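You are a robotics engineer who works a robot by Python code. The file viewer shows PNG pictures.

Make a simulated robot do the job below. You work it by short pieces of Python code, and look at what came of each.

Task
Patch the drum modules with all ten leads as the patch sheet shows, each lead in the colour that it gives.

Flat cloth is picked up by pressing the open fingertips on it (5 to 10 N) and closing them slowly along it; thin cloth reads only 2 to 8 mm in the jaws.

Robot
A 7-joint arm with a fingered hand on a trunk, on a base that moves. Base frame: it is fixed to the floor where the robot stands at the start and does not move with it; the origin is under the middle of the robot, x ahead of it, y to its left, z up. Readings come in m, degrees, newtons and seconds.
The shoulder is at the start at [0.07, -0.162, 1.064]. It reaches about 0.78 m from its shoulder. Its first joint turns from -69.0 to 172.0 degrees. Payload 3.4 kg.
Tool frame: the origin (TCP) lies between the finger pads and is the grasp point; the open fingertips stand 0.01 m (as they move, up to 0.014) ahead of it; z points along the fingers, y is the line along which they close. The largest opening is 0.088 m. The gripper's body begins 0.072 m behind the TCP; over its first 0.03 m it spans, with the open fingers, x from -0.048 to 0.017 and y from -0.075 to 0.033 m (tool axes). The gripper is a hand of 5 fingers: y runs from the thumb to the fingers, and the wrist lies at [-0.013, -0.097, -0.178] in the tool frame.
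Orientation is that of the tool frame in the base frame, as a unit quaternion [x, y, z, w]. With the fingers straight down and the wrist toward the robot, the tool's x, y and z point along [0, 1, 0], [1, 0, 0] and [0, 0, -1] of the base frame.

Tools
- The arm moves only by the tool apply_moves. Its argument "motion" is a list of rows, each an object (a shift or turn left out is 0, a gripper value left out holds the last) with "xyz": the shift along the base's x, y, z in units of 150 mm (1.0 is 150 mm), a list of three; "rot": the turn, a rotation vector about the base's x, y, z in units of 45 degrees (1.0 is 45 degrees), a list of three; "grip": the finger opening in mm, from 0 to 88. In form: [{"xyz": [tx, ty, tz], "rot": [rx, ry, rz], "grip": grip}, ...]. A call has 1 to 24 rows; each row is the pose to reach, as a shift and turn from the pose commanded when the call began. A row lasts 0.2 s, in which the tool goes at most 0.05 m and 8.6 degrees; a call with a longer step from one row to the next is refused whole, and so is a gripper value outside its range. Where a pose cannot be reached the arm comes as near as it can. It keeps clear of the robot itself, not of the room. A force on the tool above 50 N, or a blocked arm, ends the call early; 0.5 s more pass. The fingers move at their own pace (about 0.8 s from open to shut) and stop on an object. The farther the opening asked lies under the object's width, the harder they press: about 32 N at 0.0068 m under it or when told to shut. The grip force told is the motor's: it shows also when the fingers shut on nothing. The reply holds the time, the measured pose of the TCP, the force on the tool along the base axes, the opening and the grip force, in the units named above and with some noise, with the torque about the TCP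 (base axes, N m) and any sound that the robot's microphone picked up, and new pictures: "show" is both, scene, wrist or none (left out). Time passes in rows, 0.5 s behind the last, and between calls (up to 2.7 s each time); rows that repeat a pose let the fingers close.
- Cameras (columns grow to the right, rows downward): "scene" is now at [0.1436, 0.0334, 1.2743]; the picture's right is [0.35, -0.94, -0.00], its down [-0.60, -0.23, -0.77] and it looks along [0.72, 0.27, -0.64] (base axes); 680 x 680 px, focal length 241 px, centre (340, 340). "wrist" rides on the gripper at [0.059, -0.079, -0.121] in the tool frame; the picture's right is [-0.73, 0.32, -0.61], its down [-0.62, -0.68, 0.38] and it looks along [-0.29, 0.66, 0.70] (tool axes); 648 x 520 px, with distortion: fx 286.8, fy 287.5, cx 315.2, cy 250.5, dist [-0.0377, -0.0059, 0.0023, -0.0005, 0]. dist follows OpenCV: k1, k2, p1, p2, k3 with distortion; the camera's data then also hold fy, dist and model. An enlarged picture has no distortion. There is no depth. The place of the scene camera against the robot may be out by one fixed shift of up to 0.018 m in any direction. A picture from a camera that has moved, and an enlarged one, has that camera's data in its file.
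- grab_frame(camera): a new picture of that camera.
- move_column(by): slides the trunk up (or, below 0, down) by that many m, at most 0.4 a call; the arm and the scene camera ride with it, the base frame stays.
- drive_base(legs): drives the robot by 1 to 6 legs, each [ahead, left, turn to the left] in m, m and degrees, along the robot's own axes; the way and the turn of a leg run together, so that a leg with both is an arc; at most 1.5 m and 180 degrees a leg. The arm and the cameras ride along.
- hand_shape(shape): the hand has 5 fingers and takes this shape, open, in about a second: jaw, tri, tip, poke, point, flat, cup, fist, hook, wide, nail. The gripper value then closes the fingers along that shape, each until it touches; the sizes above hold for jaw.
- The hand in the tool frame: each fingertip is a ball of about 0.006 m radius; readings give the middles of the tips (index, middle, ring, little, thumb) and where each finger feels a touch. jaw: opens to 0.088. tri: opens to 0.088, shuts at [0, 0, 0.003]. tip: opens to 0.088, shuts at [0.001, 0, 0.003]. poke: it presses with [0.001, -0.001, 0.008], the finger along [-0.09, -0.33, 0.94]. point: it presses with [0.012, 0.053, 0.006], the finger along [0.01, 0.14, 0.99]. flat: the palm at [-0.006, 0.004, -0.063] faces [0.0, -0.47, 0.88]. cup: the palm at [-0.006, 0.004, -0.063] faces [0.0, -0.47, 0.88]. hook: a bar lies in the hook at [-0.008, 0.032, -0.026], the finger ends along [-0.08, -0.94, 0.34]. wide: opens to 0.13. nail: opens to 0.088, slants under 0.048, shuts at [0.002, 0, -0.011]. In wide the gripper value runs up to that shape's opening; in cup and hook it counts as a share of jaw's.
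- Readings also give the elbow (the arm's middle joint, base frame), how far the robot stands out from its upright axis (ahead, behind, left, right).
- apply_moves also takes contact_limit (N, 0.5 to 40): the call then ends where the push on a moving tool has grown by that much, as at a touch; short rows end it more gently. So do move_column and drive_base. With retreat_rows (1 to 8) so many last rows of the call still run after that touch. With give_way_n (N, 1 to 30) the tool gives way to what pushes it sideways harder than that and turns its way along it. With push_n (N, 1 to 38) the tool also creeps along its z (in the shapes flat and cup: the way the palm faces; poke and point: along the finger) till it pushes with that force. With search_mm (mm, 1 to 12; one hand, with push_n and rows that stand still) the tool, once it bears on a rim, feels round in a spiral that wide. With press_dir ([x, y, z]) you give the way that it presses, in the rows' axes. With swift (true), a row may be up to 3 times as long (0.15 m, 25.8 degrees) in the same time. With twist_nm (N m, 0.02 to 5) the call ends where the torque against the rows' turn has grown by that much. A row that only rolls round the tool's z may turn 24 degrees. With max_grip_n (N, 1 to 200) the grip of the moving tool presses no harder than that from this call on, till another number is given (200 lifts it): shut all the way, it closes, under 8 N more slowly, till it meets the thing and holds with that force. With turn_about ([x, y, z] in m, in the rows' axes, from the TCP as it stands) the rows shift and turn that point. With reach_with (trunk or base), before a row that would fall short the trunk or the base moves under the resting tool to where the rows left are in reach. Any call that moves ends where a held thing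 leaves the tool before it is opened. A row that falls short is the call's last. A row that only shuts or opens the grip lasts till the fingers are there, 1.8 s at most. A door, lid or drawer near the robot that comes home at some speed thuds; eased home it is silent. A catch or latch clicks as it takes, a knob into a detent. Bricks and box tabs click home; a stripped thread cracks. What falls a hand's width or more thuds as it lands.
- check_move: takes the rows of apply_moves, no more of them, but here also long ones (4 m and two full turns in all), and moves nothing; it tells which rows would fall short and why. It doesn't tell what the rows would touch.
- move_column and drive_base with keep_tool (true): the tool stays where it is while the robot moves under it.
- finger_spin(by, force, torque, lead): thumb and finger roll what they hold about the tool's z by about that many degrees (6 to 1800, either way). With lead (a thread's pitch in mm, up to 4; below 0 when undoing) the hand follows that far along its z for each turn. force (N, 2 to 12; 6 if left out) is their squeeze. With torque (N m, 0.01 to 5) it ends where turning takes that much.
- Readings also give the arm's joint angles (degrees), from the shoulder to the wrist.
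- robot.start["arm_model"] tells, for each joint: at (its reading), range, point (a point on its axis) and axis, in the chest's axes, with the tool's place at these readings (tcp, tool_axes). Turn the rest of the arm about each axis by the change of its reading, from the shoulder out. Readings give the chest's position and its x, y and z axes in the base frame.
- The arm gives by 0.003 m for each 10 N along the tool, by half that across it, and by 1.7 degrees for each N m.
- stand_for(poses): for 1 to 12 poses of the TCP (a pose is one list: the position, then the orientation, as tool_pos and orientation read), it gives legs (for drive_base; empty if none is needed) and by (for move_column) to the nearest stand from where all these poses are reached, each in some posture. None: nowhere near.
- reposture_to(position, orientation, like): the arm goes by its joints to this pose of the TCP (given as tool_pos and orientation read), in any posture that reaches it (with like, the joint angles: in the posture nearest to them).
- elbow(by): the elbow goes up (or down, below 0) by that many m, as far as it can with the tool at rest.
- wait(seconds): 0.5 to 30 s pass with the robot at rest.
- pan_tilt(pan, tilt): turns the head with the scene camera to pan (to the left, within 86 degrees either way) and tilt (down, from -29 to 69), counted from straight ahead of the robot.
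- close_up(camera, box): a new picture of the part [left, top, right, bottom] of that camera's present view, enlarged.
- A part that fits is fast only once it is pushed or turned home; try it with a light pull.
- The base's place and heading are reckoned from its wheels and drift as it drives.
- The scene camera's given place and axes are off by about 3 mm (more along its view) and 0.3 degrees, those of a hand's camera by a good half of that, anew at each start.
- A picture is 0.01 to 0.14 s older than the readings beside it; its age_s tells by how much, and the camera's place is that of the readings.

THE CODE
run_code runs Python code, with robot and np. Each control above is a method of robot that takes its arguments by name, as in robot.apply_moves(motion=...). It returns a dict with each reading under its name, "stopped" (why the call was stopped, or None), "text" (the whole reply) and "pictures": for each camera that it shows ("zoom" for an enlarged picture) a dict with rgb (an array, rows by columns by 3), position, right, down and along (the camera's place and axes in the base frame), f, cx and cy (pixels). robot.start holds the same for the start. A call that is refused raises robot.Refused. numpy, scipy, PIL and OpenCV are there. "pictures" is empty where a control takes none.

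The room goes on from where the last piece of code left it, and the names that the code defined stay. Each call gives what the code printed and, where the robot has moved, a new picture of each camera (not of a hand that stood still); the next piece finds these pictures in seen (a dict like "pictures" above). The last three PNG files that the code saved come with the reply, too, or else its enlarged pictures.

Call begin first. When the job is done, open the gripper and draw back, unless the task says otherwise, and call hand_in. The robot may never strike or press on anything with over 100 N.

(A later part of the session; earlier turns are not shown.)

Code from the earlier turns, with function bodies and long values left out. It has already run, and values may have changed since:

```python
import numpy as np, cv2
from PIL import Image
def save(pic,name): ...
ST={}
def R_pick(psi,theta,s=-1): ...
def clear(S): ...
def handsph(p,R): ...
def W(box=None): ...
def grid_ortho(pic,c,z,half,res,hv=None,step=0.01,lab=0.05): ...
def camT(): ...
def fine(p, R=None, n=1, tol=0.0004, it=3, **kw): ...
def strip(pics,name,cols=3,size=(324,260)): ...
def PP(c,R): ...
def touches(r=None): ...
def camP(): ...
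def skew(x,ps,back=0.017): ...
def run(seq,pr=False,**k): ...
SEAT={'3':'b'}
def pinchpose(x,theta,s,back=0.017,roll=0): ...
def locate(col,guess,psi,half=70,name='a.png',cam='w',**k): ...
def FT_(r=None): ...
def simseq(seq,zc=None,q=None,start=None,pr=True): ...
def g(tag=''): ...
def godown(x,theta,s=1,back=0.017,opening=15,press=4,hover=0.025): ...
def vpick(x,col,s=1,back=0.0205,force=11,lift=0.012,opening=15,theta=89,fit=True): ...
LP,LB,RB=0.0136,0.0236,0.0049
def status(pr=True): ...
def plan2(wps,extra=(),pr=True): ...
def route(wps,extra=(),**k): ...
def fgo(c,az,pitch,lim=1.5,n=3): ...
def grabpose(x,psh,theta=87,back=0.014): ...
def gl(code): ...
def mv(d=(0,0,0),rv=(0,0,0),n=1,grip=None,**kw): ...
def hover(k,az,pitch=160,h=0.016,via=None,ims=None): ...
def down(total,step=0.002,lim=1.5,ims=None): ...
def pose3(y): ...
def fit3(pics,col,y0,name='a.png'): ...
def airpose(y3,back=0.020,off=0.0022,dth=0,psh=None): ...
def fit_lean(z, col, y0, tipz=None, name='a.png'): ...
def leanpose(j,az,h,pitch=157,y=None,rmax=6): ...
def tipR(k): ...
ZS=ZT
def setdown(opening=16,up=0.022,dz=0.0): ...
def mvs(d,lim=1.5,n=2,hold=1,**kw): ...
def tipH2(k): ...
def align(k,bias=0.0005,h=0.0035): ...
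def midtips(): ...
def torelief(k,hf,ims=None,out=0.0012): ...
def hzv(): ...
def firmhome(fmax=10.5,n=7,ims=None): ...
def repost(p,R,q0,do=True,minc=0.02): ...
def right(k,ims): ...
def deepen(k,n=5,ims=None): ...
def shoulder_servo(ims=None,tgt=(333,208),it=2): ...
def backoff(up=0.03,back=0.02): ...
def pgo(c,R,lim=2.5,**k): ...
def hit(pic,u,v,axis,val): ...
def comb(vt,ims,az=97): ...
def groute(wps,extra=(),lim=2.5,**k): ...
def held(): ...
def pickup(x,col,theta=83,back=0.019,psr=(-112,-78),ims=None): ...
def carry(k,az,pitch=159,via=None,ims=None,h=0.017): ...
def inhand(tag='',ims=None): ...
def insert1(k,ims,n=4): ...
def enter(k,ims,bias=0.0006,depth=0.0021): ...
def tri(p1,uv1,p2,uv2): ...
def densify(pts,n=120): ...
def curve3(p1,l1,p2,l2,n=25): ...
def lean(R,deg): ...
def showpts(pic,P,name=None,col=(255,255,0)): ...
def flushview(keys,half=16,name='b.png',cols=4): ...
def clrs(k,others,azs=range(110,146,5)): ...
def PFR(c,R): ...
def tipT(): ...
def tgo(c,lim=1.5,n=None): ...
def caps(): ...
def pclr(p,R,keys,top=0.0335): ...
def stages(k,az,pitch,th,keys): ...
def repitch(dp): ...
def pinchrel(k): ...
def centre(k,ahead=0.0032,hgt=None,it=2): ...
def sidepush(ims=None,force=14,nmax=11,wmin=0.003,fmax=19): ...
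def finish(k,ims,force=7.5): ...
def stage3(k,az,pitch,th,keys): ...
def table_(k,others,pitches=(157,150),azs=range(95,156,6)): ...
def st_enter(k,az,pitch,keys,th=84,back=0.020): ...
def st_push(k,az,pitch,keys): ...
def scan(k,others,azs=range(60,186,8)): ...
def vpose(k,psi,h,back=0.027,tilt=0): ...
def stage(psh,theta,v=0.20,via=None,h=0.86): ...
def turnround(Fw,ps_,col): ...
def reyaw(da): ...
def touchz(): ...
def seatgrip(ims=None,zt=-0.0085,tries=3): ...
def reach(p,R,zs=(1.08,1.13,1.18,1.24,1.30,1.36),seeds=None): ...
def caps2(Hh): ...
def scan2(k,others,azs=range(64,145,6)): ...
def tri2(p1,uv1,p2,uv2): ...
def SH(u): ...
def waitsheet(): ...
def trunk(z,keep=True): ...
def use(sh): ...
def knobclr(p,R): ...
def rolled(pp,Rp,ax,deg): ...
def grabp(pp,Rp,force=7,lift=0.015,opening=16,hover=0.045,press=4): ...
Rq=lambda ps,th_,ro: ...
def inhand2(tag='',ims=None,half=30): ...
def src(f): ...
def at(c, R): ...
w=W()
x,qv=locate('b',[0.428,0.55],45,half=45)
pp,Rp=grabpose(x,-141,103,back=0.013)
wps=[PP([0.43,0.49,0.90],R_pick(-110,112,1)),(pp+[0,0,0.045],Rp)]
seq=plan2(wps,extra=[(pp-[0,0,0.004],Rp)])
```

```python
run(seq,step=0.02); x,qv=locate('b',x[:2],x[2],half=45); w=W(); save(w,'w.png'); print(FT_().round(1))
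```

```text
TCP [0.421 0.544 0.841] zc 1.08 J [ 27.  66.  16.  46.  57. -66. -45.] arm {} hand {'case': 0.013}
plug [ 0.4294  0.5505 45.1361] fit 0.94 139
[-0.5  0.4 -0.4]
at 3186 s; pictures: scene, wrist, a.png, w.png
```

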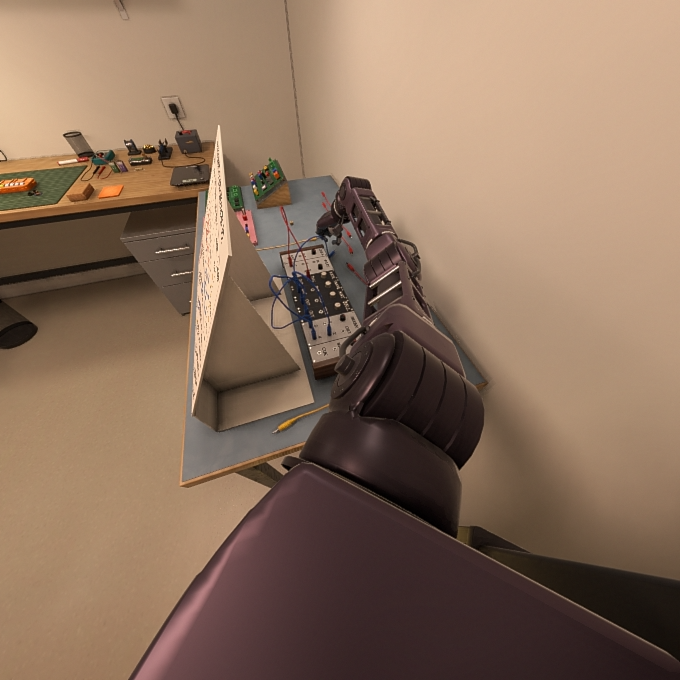

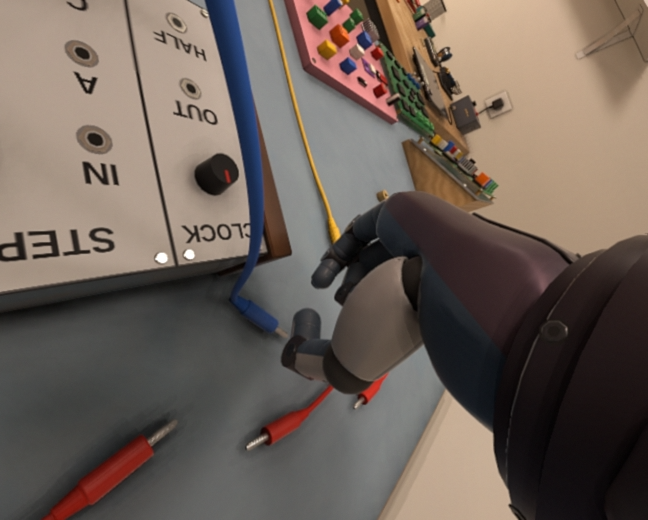

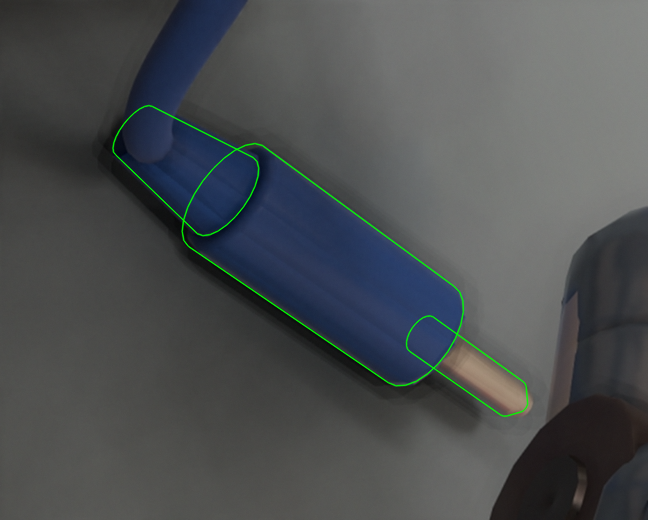

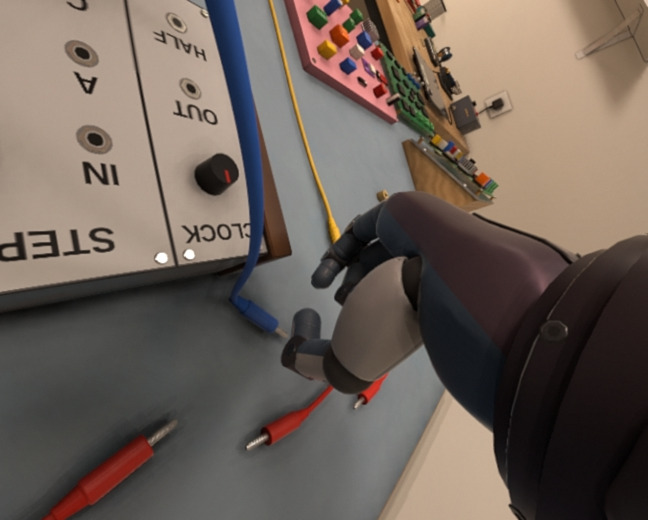

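```python
pp,Rp=grabpose(x,-141,103,back=0.013)
grabp(pp,Rp,force=7,hover=0.025,lift=0.02); ST['col']='b'; ST['y']=np.array([180-103,0,0.013,0.0027,-0.001]); status()
```

```text
TCP [0.425 0.545 0.819] zc 1.08 J [ 27.  64.  16.  42.  58. -63. -48.] arm {} hand {'case': 0.017}
down: err mm [-0.1  1.3  1.1] F [0.7, 0.2, 4.2] touch: [[0.0054, 0.0104, -0.0054], -, -, -, -]
lift w 6.0 N 3.1 Fz -0.6 tips [  2.9   8.7 -11.4] [  1.6 -10.9 -10.7] t [ 2.7  3.8 -8.7] [ 3.5 -5.7 -9.9]
TCP [0.424 0.546 0.815] zc 1.08 J [ 25.  64.  17.  43.  58. -63. -47.] arm {} hand {'table': 0.019, 'case': 0.016}
at 3196 s; pictures: scene, wrist, pick.png
```

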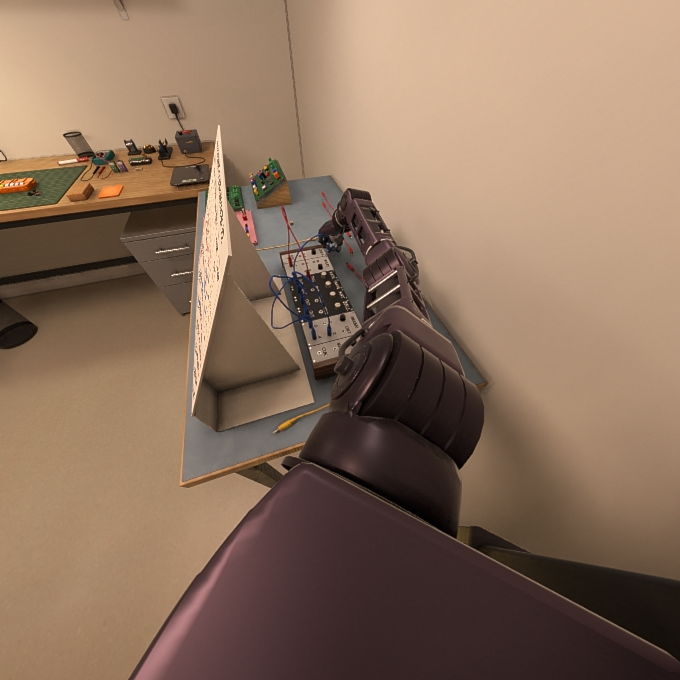

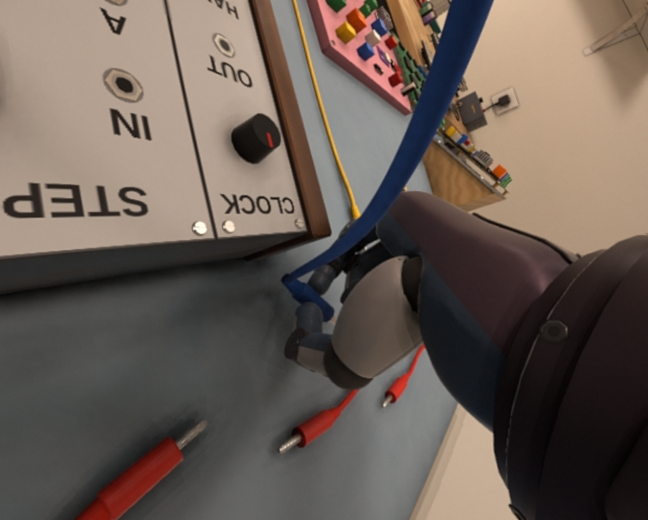

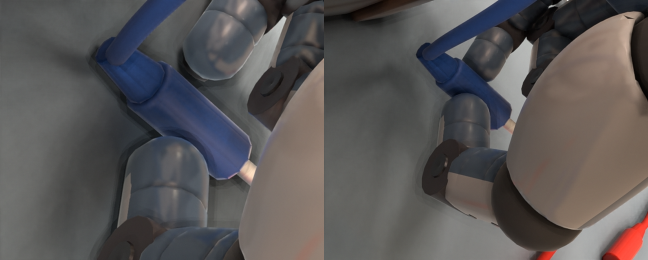

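```python
r=mv(grip=0,n=4,max_grip_n=7); g('')
via=[PP([0.435,0.53,0.87],R_pick(-141,103,1)),PP([0.445,0.45,0.89],R_pick(-170,98,1)),PP([0.45,0.37,0.89],R_pick(145,95,1))]
v_=0.315
wps=via+[PP([0.447,v_,0.86],R_pick(95,92,1)),PP([0.444,v_,0.822],R_pick(92,92,1))]
seq=plan2(wps,[PP([0.444,v_,0.803],R_pick(92,92,1))]); print(seq is not None and simseq(seq,pr=True))
```

```text
w 6.1 N 2.9 Fz -0.4 tips [  2.9   8.7 -11.4] [  1.6 -10.9 -10.7] t [ 3.   4.4 -9.8] [  2.9  -6.1 -10.2]
plan2 ['.', ('z', 1.22), '.', ('z', 1.36), '.', '.', '.'] margin 0.034 t 5.8
[0.438 0.533 0.86 ] [ 20.  68.  21.  50.  60. -68. -43.] err 0.0000 arm {} hand {'case': 0.02}
z 1.22 [ 31.  58.  17.  22.  60. -50. -66.] err 0.0000 {}
[0.448 0.451 0.879] [ -4.  42.  46.  79.  29. -69.  -8.] err 0.0000 arm {'wall': 0.053} hand {}
z 1.36 [  4.  38.  39.  49.  30. -42. -19.] err 0.0000 {}
[0.453 0.369 0.879] [  3.  17.  53.  78. -16. -63.  31.] err 0.0000 arm {} hand {}
[0.448 0.313 0.849] [ 12.  12.  56.  70. -40. -80.  80.] err 0.0000 arm {'sheet': 0.035} hand {'case': 0.022}
[0.445 0.313 0.811] [ 13.  15.  54.  57. -40. -75.  90.] err 0.0000 arm {'sheet': 0.034} hand {'table': 0.015, 'case': 0.011}
True
at 3197 s; pictures: scene, wrist
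```

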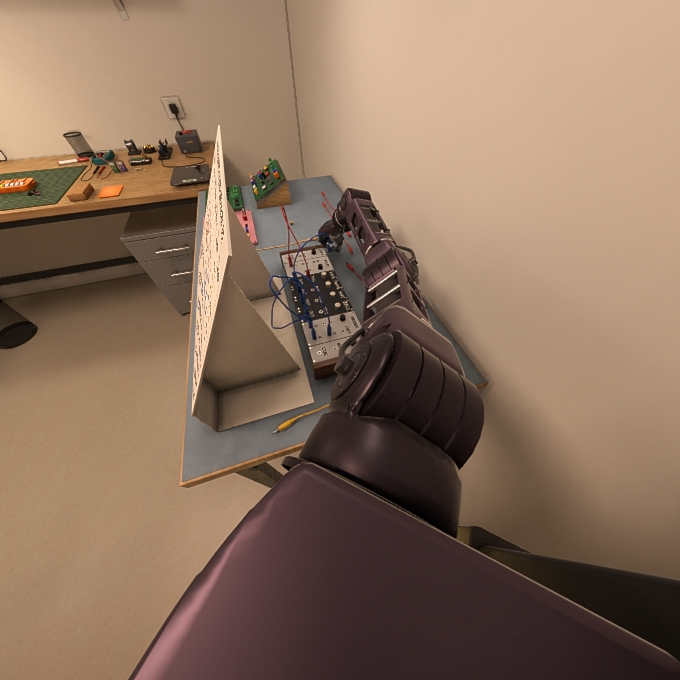

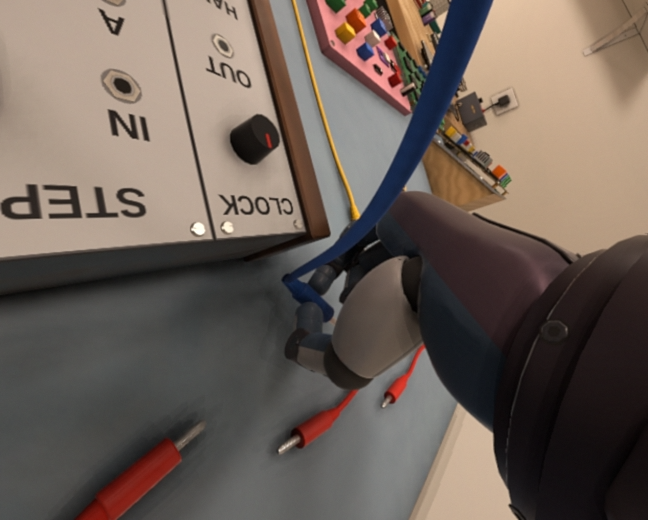

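```python
ims=[]
for s in seq:
    run([s],step=0.02,astep=5); 
    if not isinstance(s[0],str): g(''); held(); ims.append(W())
strip(ims,'a.png',cols=3)
```

```text
TCP [0.439 0.532 0.86 ] zc 1.08 J [ 18.  68.  23.  51.  60. -69. -43.] arm {} hand {}
 w 6.1 N 2.8 Fz 0.2 tips [  2.9   8.7 -11.4] [  1.6 -10.9 -10.7] t [ 2.7  3.4 -9.6] [  3.3  -5.6 -10.4]
TCP [0.438 0.534 0.858] zc 1.22 J [ 28.  58.  18.  25.  61. -51. -65.] arm {} hand {}
TCP [0.448 0.45  0.88 ] zc 1.22 J [ -4.  42.  47.  79.  29. -70.  -8.] arm {} hand {}
 w 6.0 N 2.7 Fz -1.0 tips [  2.9   8.7 -11.4] [  1.8 -10.  -11.2] t [ 2.3  4.2 -8.3] [  2.5  -5.2 -10. ]
TCP [0.449 0.451 0.876] zc 1.36 J [  4.  38.  40.  49.  30. -42. -20.] arm {} hand {}
TCP [0.452 0.368 0.879] zc 1.36 J [  4.  16.  54.  78. -16. -63.  31.] arm {} hand {}
 w 5.5 N 2.9 Fz -1.0 tips [ 2.9  7.3 -9.6] [  1.5 -10.6 -11.6] t [ 1.4  3.6 -9.2] [ 2.3 -6.1 -9.8]
TCP [0.447 0.311 0.849] zc 1.36 J [ 17.   9.  65.  70. -48. -75.  74.] arm {'sheet': 0.008} hand {}
 w 5.5 N 3.3 Fz -0.1 tips [ 2.9  7.3 -9.6] [  1.5 -10.6 -11.6] t [ 1.7  2.8 -9. ] [  1.4  -6.2 -10. ]
[0.445 0.313 0.811] [ 13.  15.  53.  57. -40. -75.  90.] err 0.0000 arm {'sheet': 0.008} hand {'table': 0.015, 'case': 0.011}
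Traceback (most recent call last):
  File "code469", line 3, in <module>
    run([s],step=0.02,astep=5);
    ~~~^^^^^^^^^^^^^^^^^^^^^^^
  File "code112", line 24, in run
    if not simseq(seq,pr=pr): raise RuntimeError('path check failed')
                              ^^^^^^^^^^^^^^^^^^^^^^^^^^^^^^^^^^^^^^^
RuntimeError: path check failed
at 3232 s; pictures: scene, wrist
```

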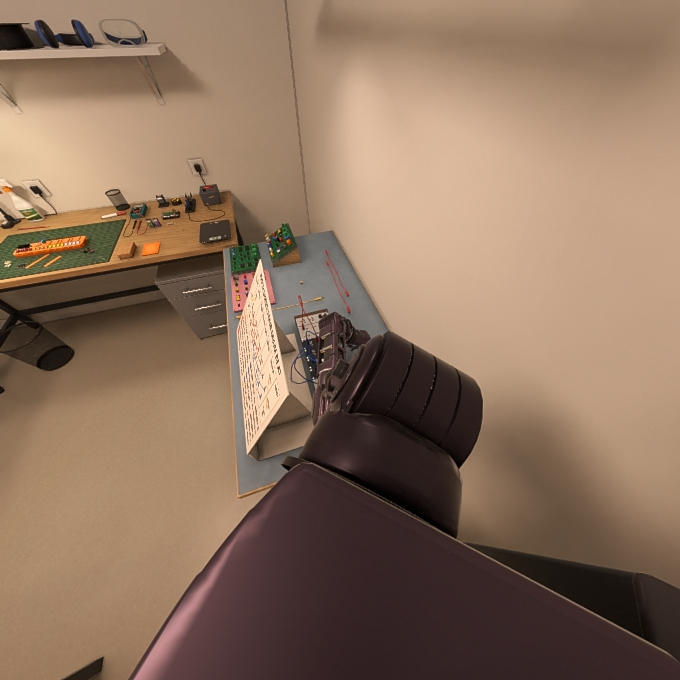

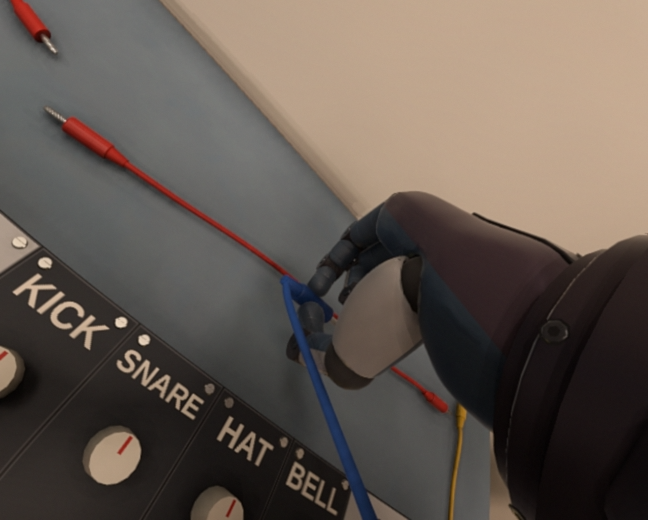

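```python
SH(0.165); status()
route([PP([0.444,v_,0.822],R_pick(95,92,1))],[PP([0.444,v_,0.803],R_pick(95,92,1))],step=0.02); held(); a=W()
Fw,ps_=setdown(up=0.03); print(Fw,ps_); b=W(); strip([a,b],'a.png',cols=2,size=(648,520))
```

```text
TCP [0.447 0.311 0.849] zc 1.36 J [ 17.   9.  65.  70. -48. -75.  74.] arm {} hand {}
plan2 ['.'] margin 0.059 t 0.6
TCP [0.446 0.312 0.812] zc 1.36 J [ 18.  11.  65.  58. -50. -69.  82.] arm {} hand {'table': 0.016, 'case': 0.012}
plan2 ['.'] margin 0.055 t 0.3
TCP [0.443 0.314 0.836] zc 1.36 J [ 18.  10.  65.  66. -49. -73.  77.] arm {} hand {'case': 0.011}
[0.445  0.3031] -85.36483544448129
at 3241 s; pictures: scene, wrist, a.png
```

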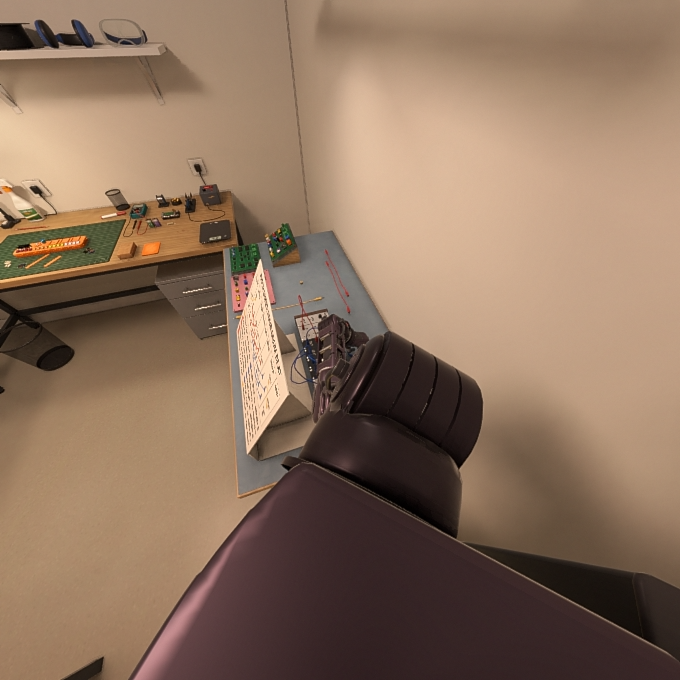

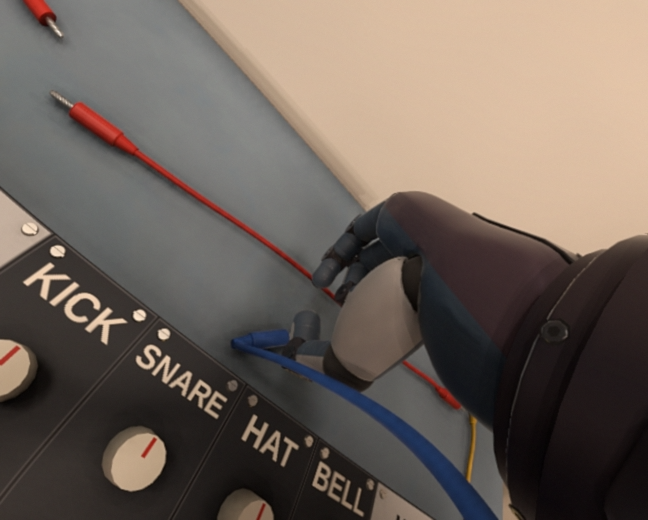

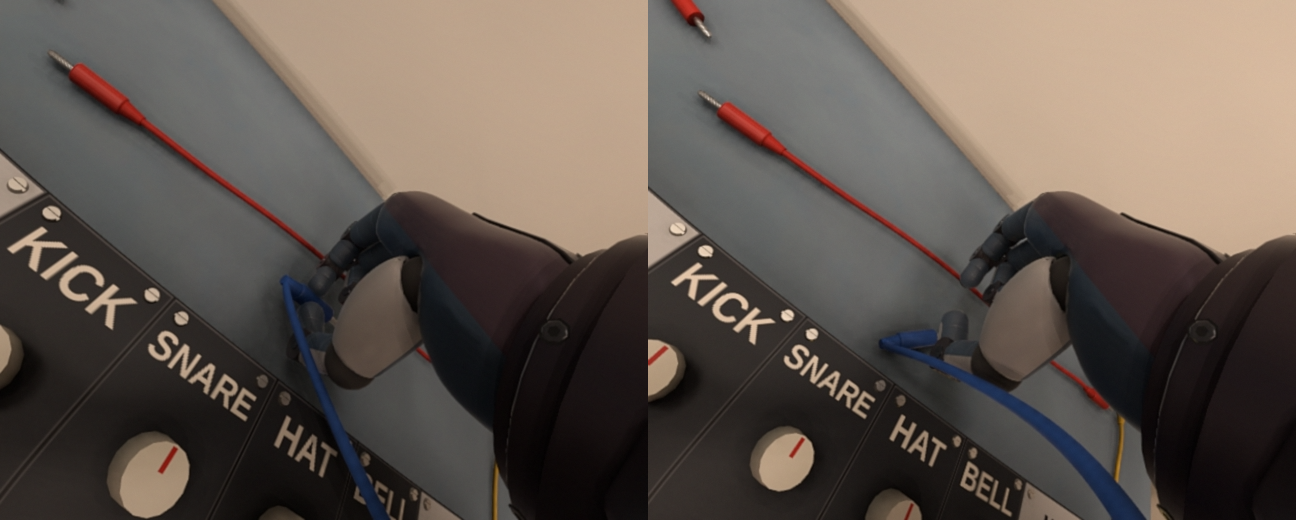

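```python
ims=[]
route([PP([0.455,0.32,0.905],R_pick(110,88,1))]); ims.append(W()); print(FT_().round(1))
route([PP([0.455,0.32,0.915],R_pick(180,88,1))]); ims.append(W()); print(FT_().round(1))
SH(0.212)
route([PP([0.45,0.32,0.905],R_pick(-95,86,1))]); w=W(); ims.append(w); print(FT_().round(1))
strip(ims,'a.png',cols=3); Image.fromarray(grid_ortho(w,[0.44,0.31],ZS+RB,0.08,0.0003)).save('o.png')
```

```text
plan2 ['.'] margin 0.058 t 0.3
TCP [0.456 0.32  0.893] zc 1.36 J [ 11.   6.  64.  88. -36. -74.  55.] arm {} hand {}
[-0.6  0.1 -0.6]
plan2 ['.'] margin 0.085 t 0.6
TCP [0.456 0.32  0.904] zc 1.36 J [-20.  18.  55.  92.  30. -58.  -2.] arm {} hand {}
[-0.2  0.   0.4]
plan2 ['.'] margin 0.032 t 1.2
TCP [0.45  0.323 0.893] zc 1.36 J [  -9.   50.   32.   39.   88.  -82. -104.] arm {'wall': 0.031} hand {}
[0.  0.3 0.7]
at 3264 s; pictures: scene, wrist, a.png, o.png
```

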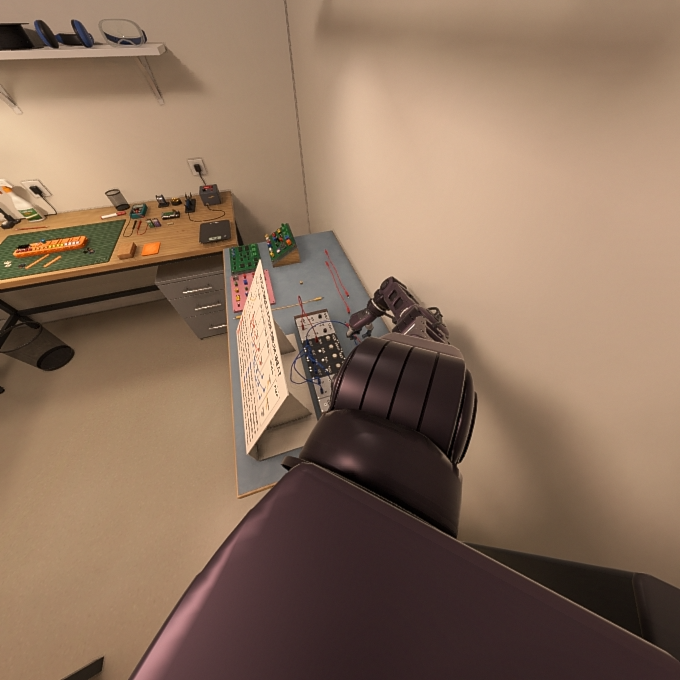

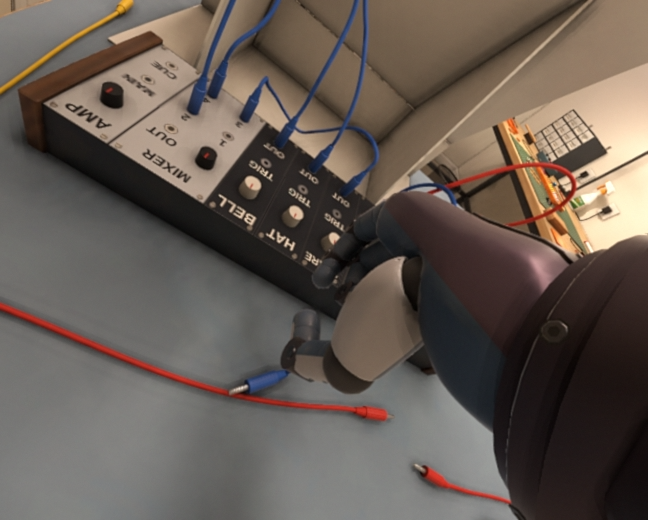

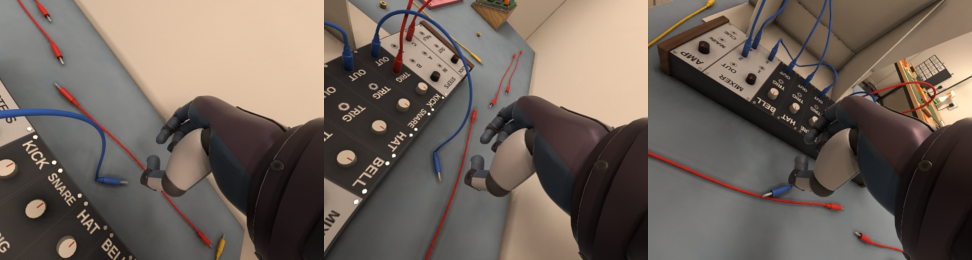

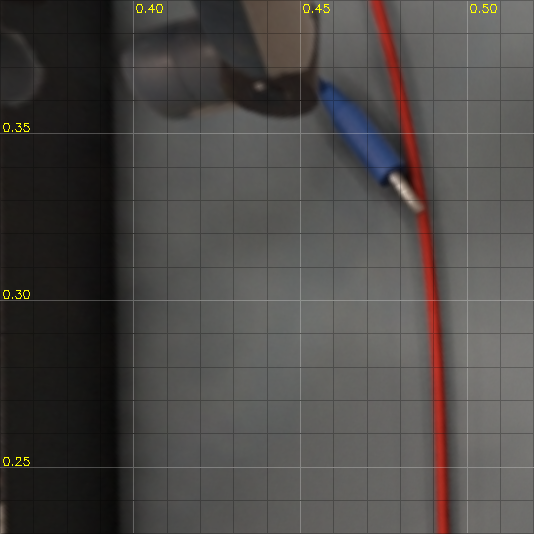

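```python
route([PP([0.455,0.30,0.95],R_pick(-110,88,1)),PP([0.47,0.29,0.95],R_pick(180,88,1)),PP([0.48,0.30,0.92],R_pick(135,88,1))])
w=W(); save(w,'w.png'); Image.fromarray(grid_ortho(w,[0.45,0.34],ZS+RB,0.08,0.0003)).save('o.png')
```

```text
plan2 ['.', '.', '.'] margin 0.021 t 7.6
TCP [0.48  0.298 0.909] zc 1.36 J [ -8.   8.  59.  99.  -9. -71.  38.] arm {} hand {}
at 3288 s; pictures: scene, wrist, w.png, o.png
```

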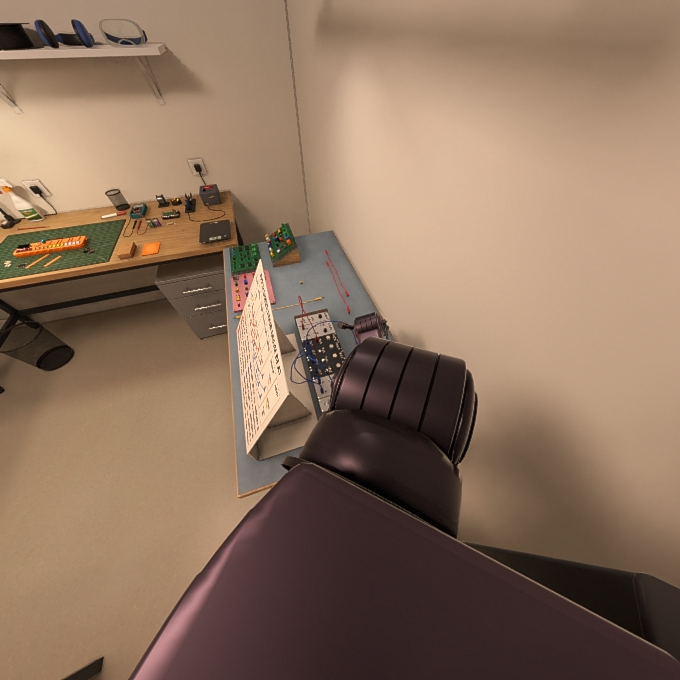

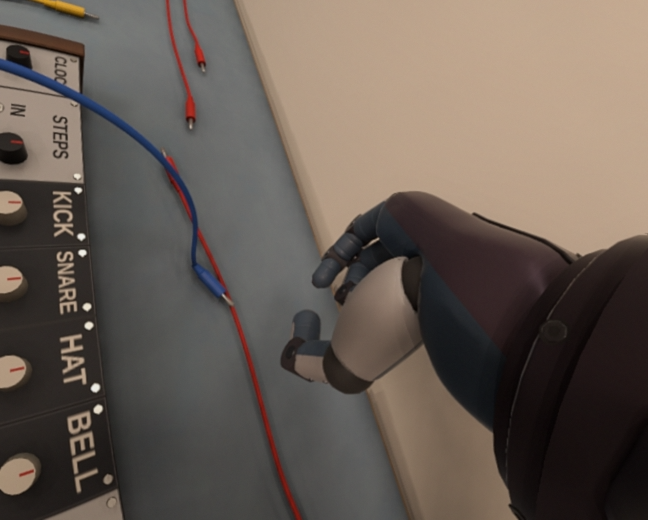

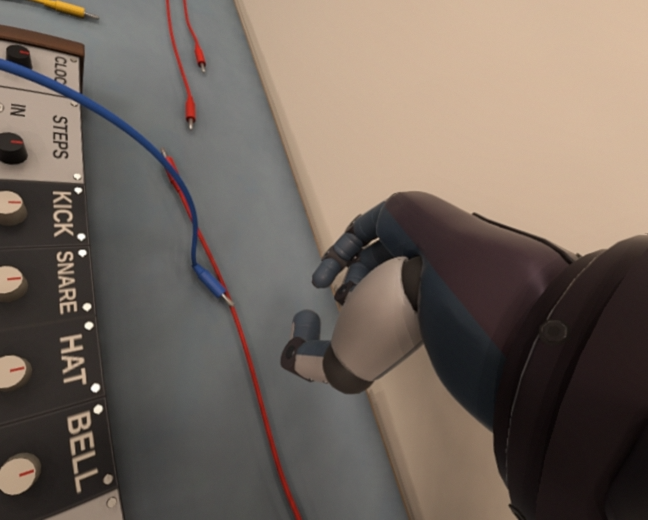

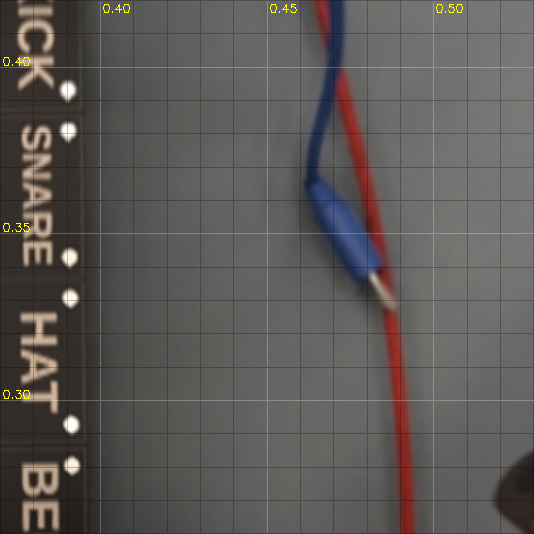

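```python
x,qv=locate('b',[0.481,0.338],-57,half=45)
for v in (0.26,0.30,0.34):
    for ps in (-85,-95,-105):
        pp,Rp=PP([0.449,v,0.806],R_pick(ps,85,1)); print(v,ps,{k:round(c,3) for k,c in clear(handsph(pp,Rp)).items() if c<0.03},reach(pp,Rp,zs=(1.22,1.30,1.36)))
```

```text
plug [  0.4813   0.3375 -57.623 ] fit 0.96 212
0.26 -85 {'wall': 0.027, 'table': -0.001, 'case': 0.005} [(1.22, 0.004, 68, -81), (1.3, 0.038, 46, -81)]
0.26 -95 {'wall': 0.022, 'table': -0.001, 'case': 0.005} [(1.22, 0.009, 72, -81), (1.3, 0.034, 51, -81)]
0.26 -105 {'wall': 0.02, 'table': -0.001, 'case': 0.006} [(1.22, 0.019, 77, -80), (1.3, 0.032, 57, -79), (1.36, 0.032, 27, -64)]
0.3 -85 {'wall': 0.027, 'table': -0.001, 'case': 0.005} [(1.22, 0.025, 54, -81)]
0.3 -95 {'wall': 0.022, 'table': -0.001, 'case': 0.005} [(1.22, 0.023, 59, -81), (1.3, 0.034, 30, -73)]
0.3 -105 {'wall': 0.02, 'table': -0.001, 'case': 0.006} [(1.22, 0.025, 65, -80), (1.3, 0.032, 40, -65)]
0.34 -85 {'wall': 0.027, 'table': -0.001, 'case': 0.005} [(1.22, 0.04, 30, -81)]
0.34 -95 {'wall': 0.022, 'table': -0.001, 'case': 0.005} [(1.22, 0.034, 41, -81)]
0.34 -105 {'wall': 0.02, 'table': -0.001, 'case': 0.006} [(1.22, 0.032, 50, -81)]
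at 3288 s; pictures: a.png
```

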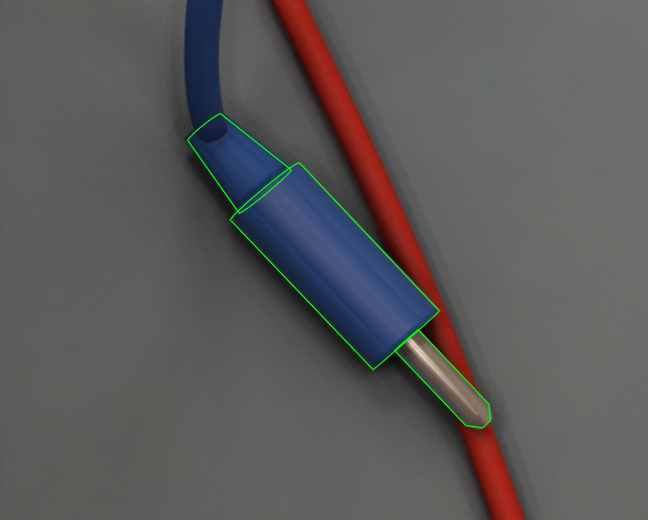

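```python
pp,Rp=grabpose(x,118,88,back=0.012); mv(grip=18,n=2,max_grip_n=5)
route([(pp+[0,0,0.04],Rp)],extra=[(pp-[0,0,0.004],Rp)]); x2,qv=locate('b',x[:2],x[2],half=45,name=None)
pp,Rp=grabpose(x2,118,88,back=0.012)
fine(pp+[0,0,0.014],Rp,contact_limit=3,it=2); d=pp+[0,0,0.004]-camT()[0]; r=mv(d,n=6,contact_limit=1.5); print(r['stopped'],FT_().round(1),camP()); ims=[W([230,230,410,374])]
r=mv([-0.020,-0.012,0],n=8,contact_limit=2); print(r['stopped'],FT_().round(1),touches()); ims.append(W([230,230,410,374]))
r=mv([0.003,0.002,0],n=1); r=mv([0,0,0.018],n=3)
x,qv=locate('b',camP()[:2]+[0.001,-0.01],-70,half=45); strip(ims,'b.png',cols=2,size=(486,390))
```

```text
plan2 ['.'] margin 0.064 t 1.1
TCP [0.477 0.344 0.835] zc 1.36 J [  7.  14.  60.  68. -29. -60.  60.] arm {} hand {}
plug [  0.4804   0.3371 -57.6505] fit 0.95 116
None [-0.4 -1.  -0.6] [0.4736 0.3484 0.811 ]
None [-0.3 -0.2  0.4] none
plug [  0.4596   0.3355 -83.6744] fit 0.71 85
at 3301 s; pictures: scene, wrist, a.png, b.png
```

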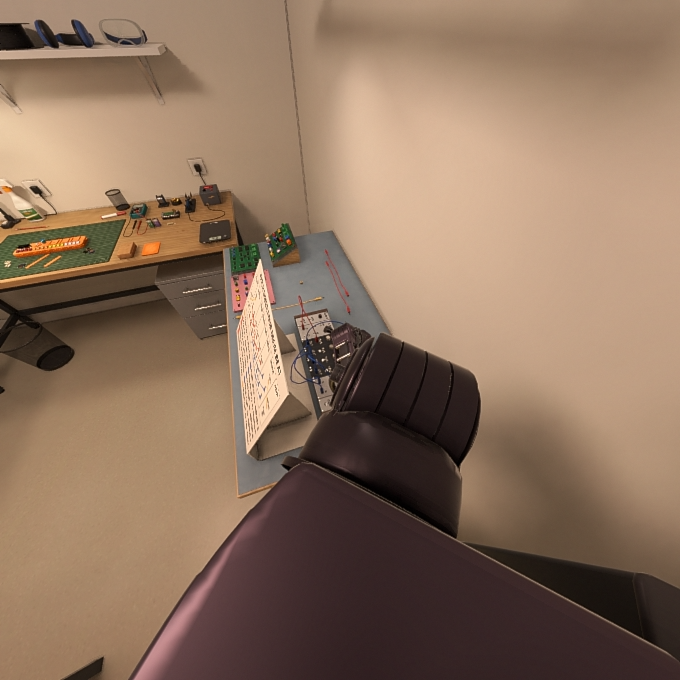

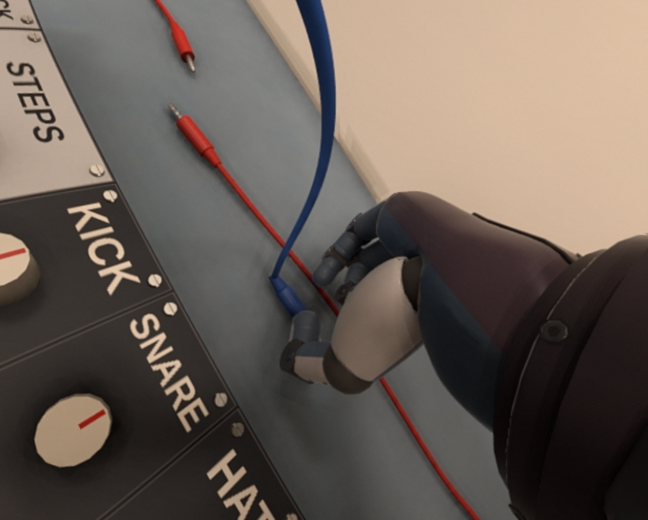

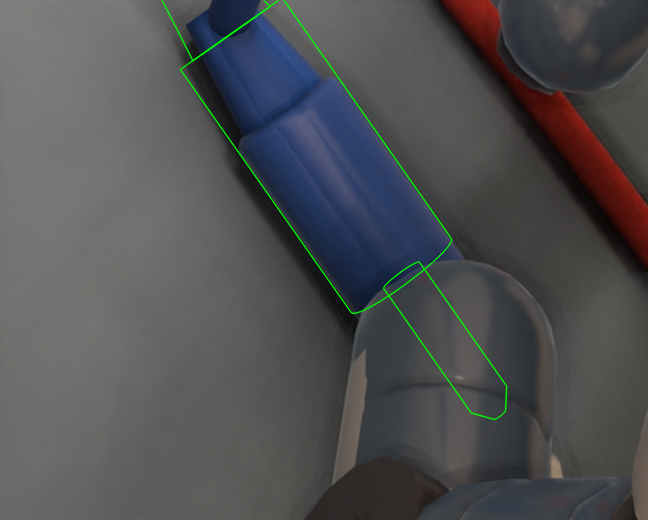

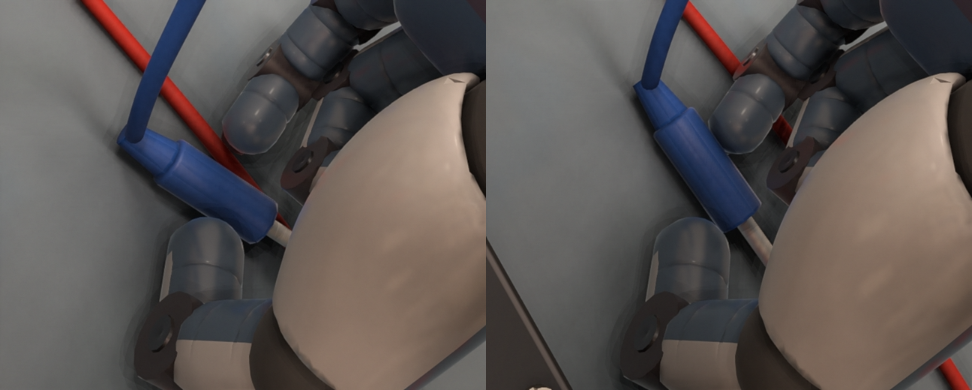

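```python
SH(0.165)
x=np.array([0.4602,0.3298,-83.7]); pp,Rp=grabpose(x,102,88,back=0.014)
grabp(pp,Rp,force=7,hover=0.02,lift=0.012); ST['y']=np.array([180-88,0,0.014,0.0027,-0.001])
v_=0.268
route([PP([0.446,v_,0.820],R_pick(90,88,1))],[PP([0.446,v_,0.803],R_pick(90,88,1))],step=0.02); held(); a=W()
Fw,ps_=setdown(up=0.03); print(Fw,ps_); b=W(); strip([a,b],'a.png',cols=2,size=(648,520))
```

```text
TCP [0.461 0.343 0.816] zc 1.36 J [ 14.  15.  61.  57. -43. -63.  79.] arm {} hand {}
down: err mm [-0.   0.1  0.5] F [1.4, -0.1, 4.4] touch: [[0.0056, 0.0121, -0.0054], -, -, -, [-0.001, -0.0122, -0.0055]]
lift w 5.8 N 6.5 Fz -0.2 tips [  2.7   7.4 -10.8] [  2.5 -10.2 -12. ] t [  2.9   3.4 -11.5] [  1.6  -6.3 -10.8]
plan2 ['.'] margin 0.071 t 0.8
TCP [0.448 0.265 0.808] zc 1.36 J [ 10.   3.  65.  72. -46. -71.  85.] arm {} hand {'table': 0.012, 'case': 0.014}
plan2 ['.'] margin 0.069 t 0.3
TCP [0.447 0.265 0.835] zc 1.36 J [ 11.   1.  66.  80. -46. -74.  80.] arm {} hand {'case': 0.015}
[0.4456 0.2523] -90.11112258183852
at 3322 s; pictures: scene, wrist, pick.png, a.png
```

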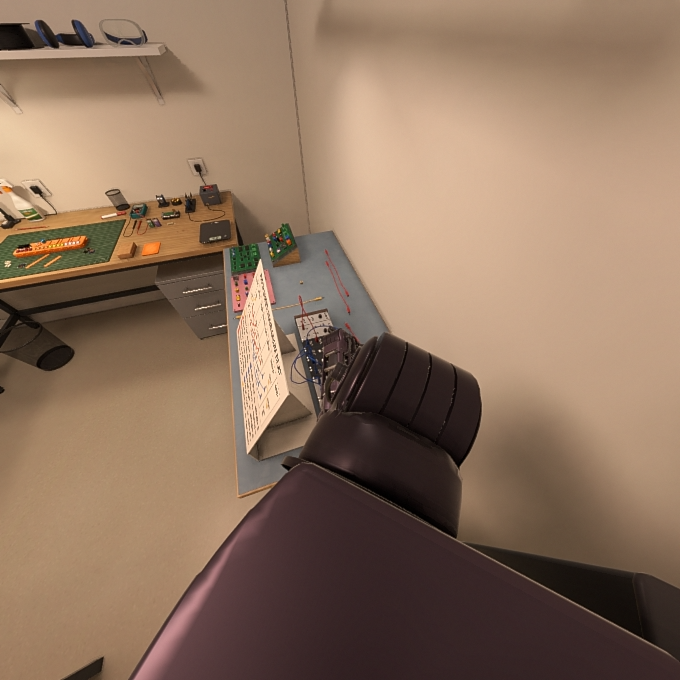

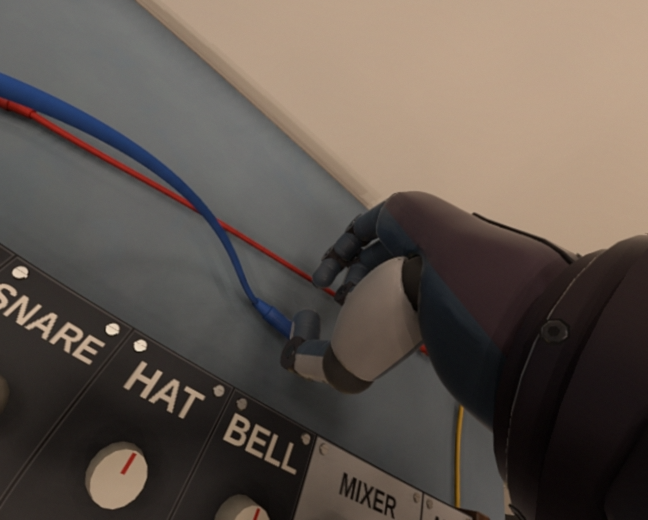

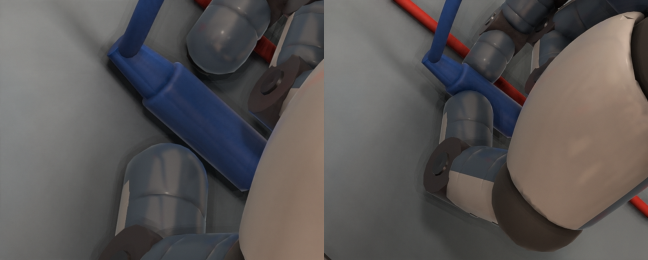

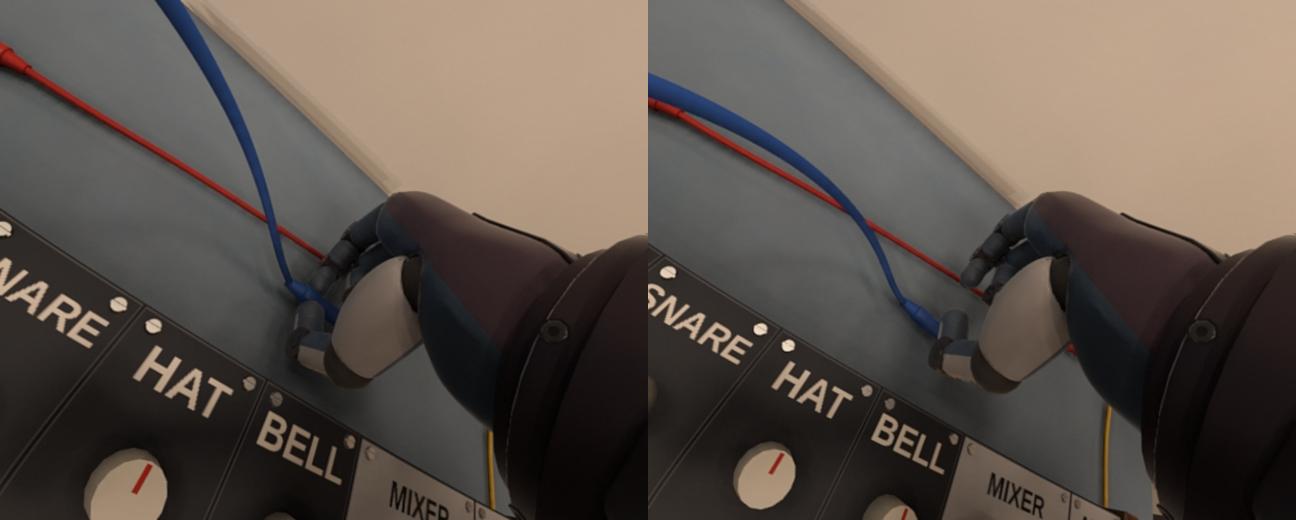

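```python
route([PP([0.455,0.245,0.91],R_pick(110,88,1)),PP([0.45,0.235,0.915],R_pick(180,88,1)),PP([0.445,0.245,0.895],R_pick(-97,86,1))]); SH(0.212)
x,qv=locate('b',Fw,ps_,half=50); save(W(),'w.png')
```

```text
plan2 ['.', ('z', 1.43), '.', '.'] margin 0.037 t 5.2
TCP [0.444 0.246 0.886] zc 1.43 J [ -12.   33.   50.   46.   69.  -82. -109.] arm {'wall': 0.038} hand {}
plug [  0.4446   0.2518 -96.3084] fit 0.55 202
at 3344 s; pictures: scene, wrist, a.png, w.png
```

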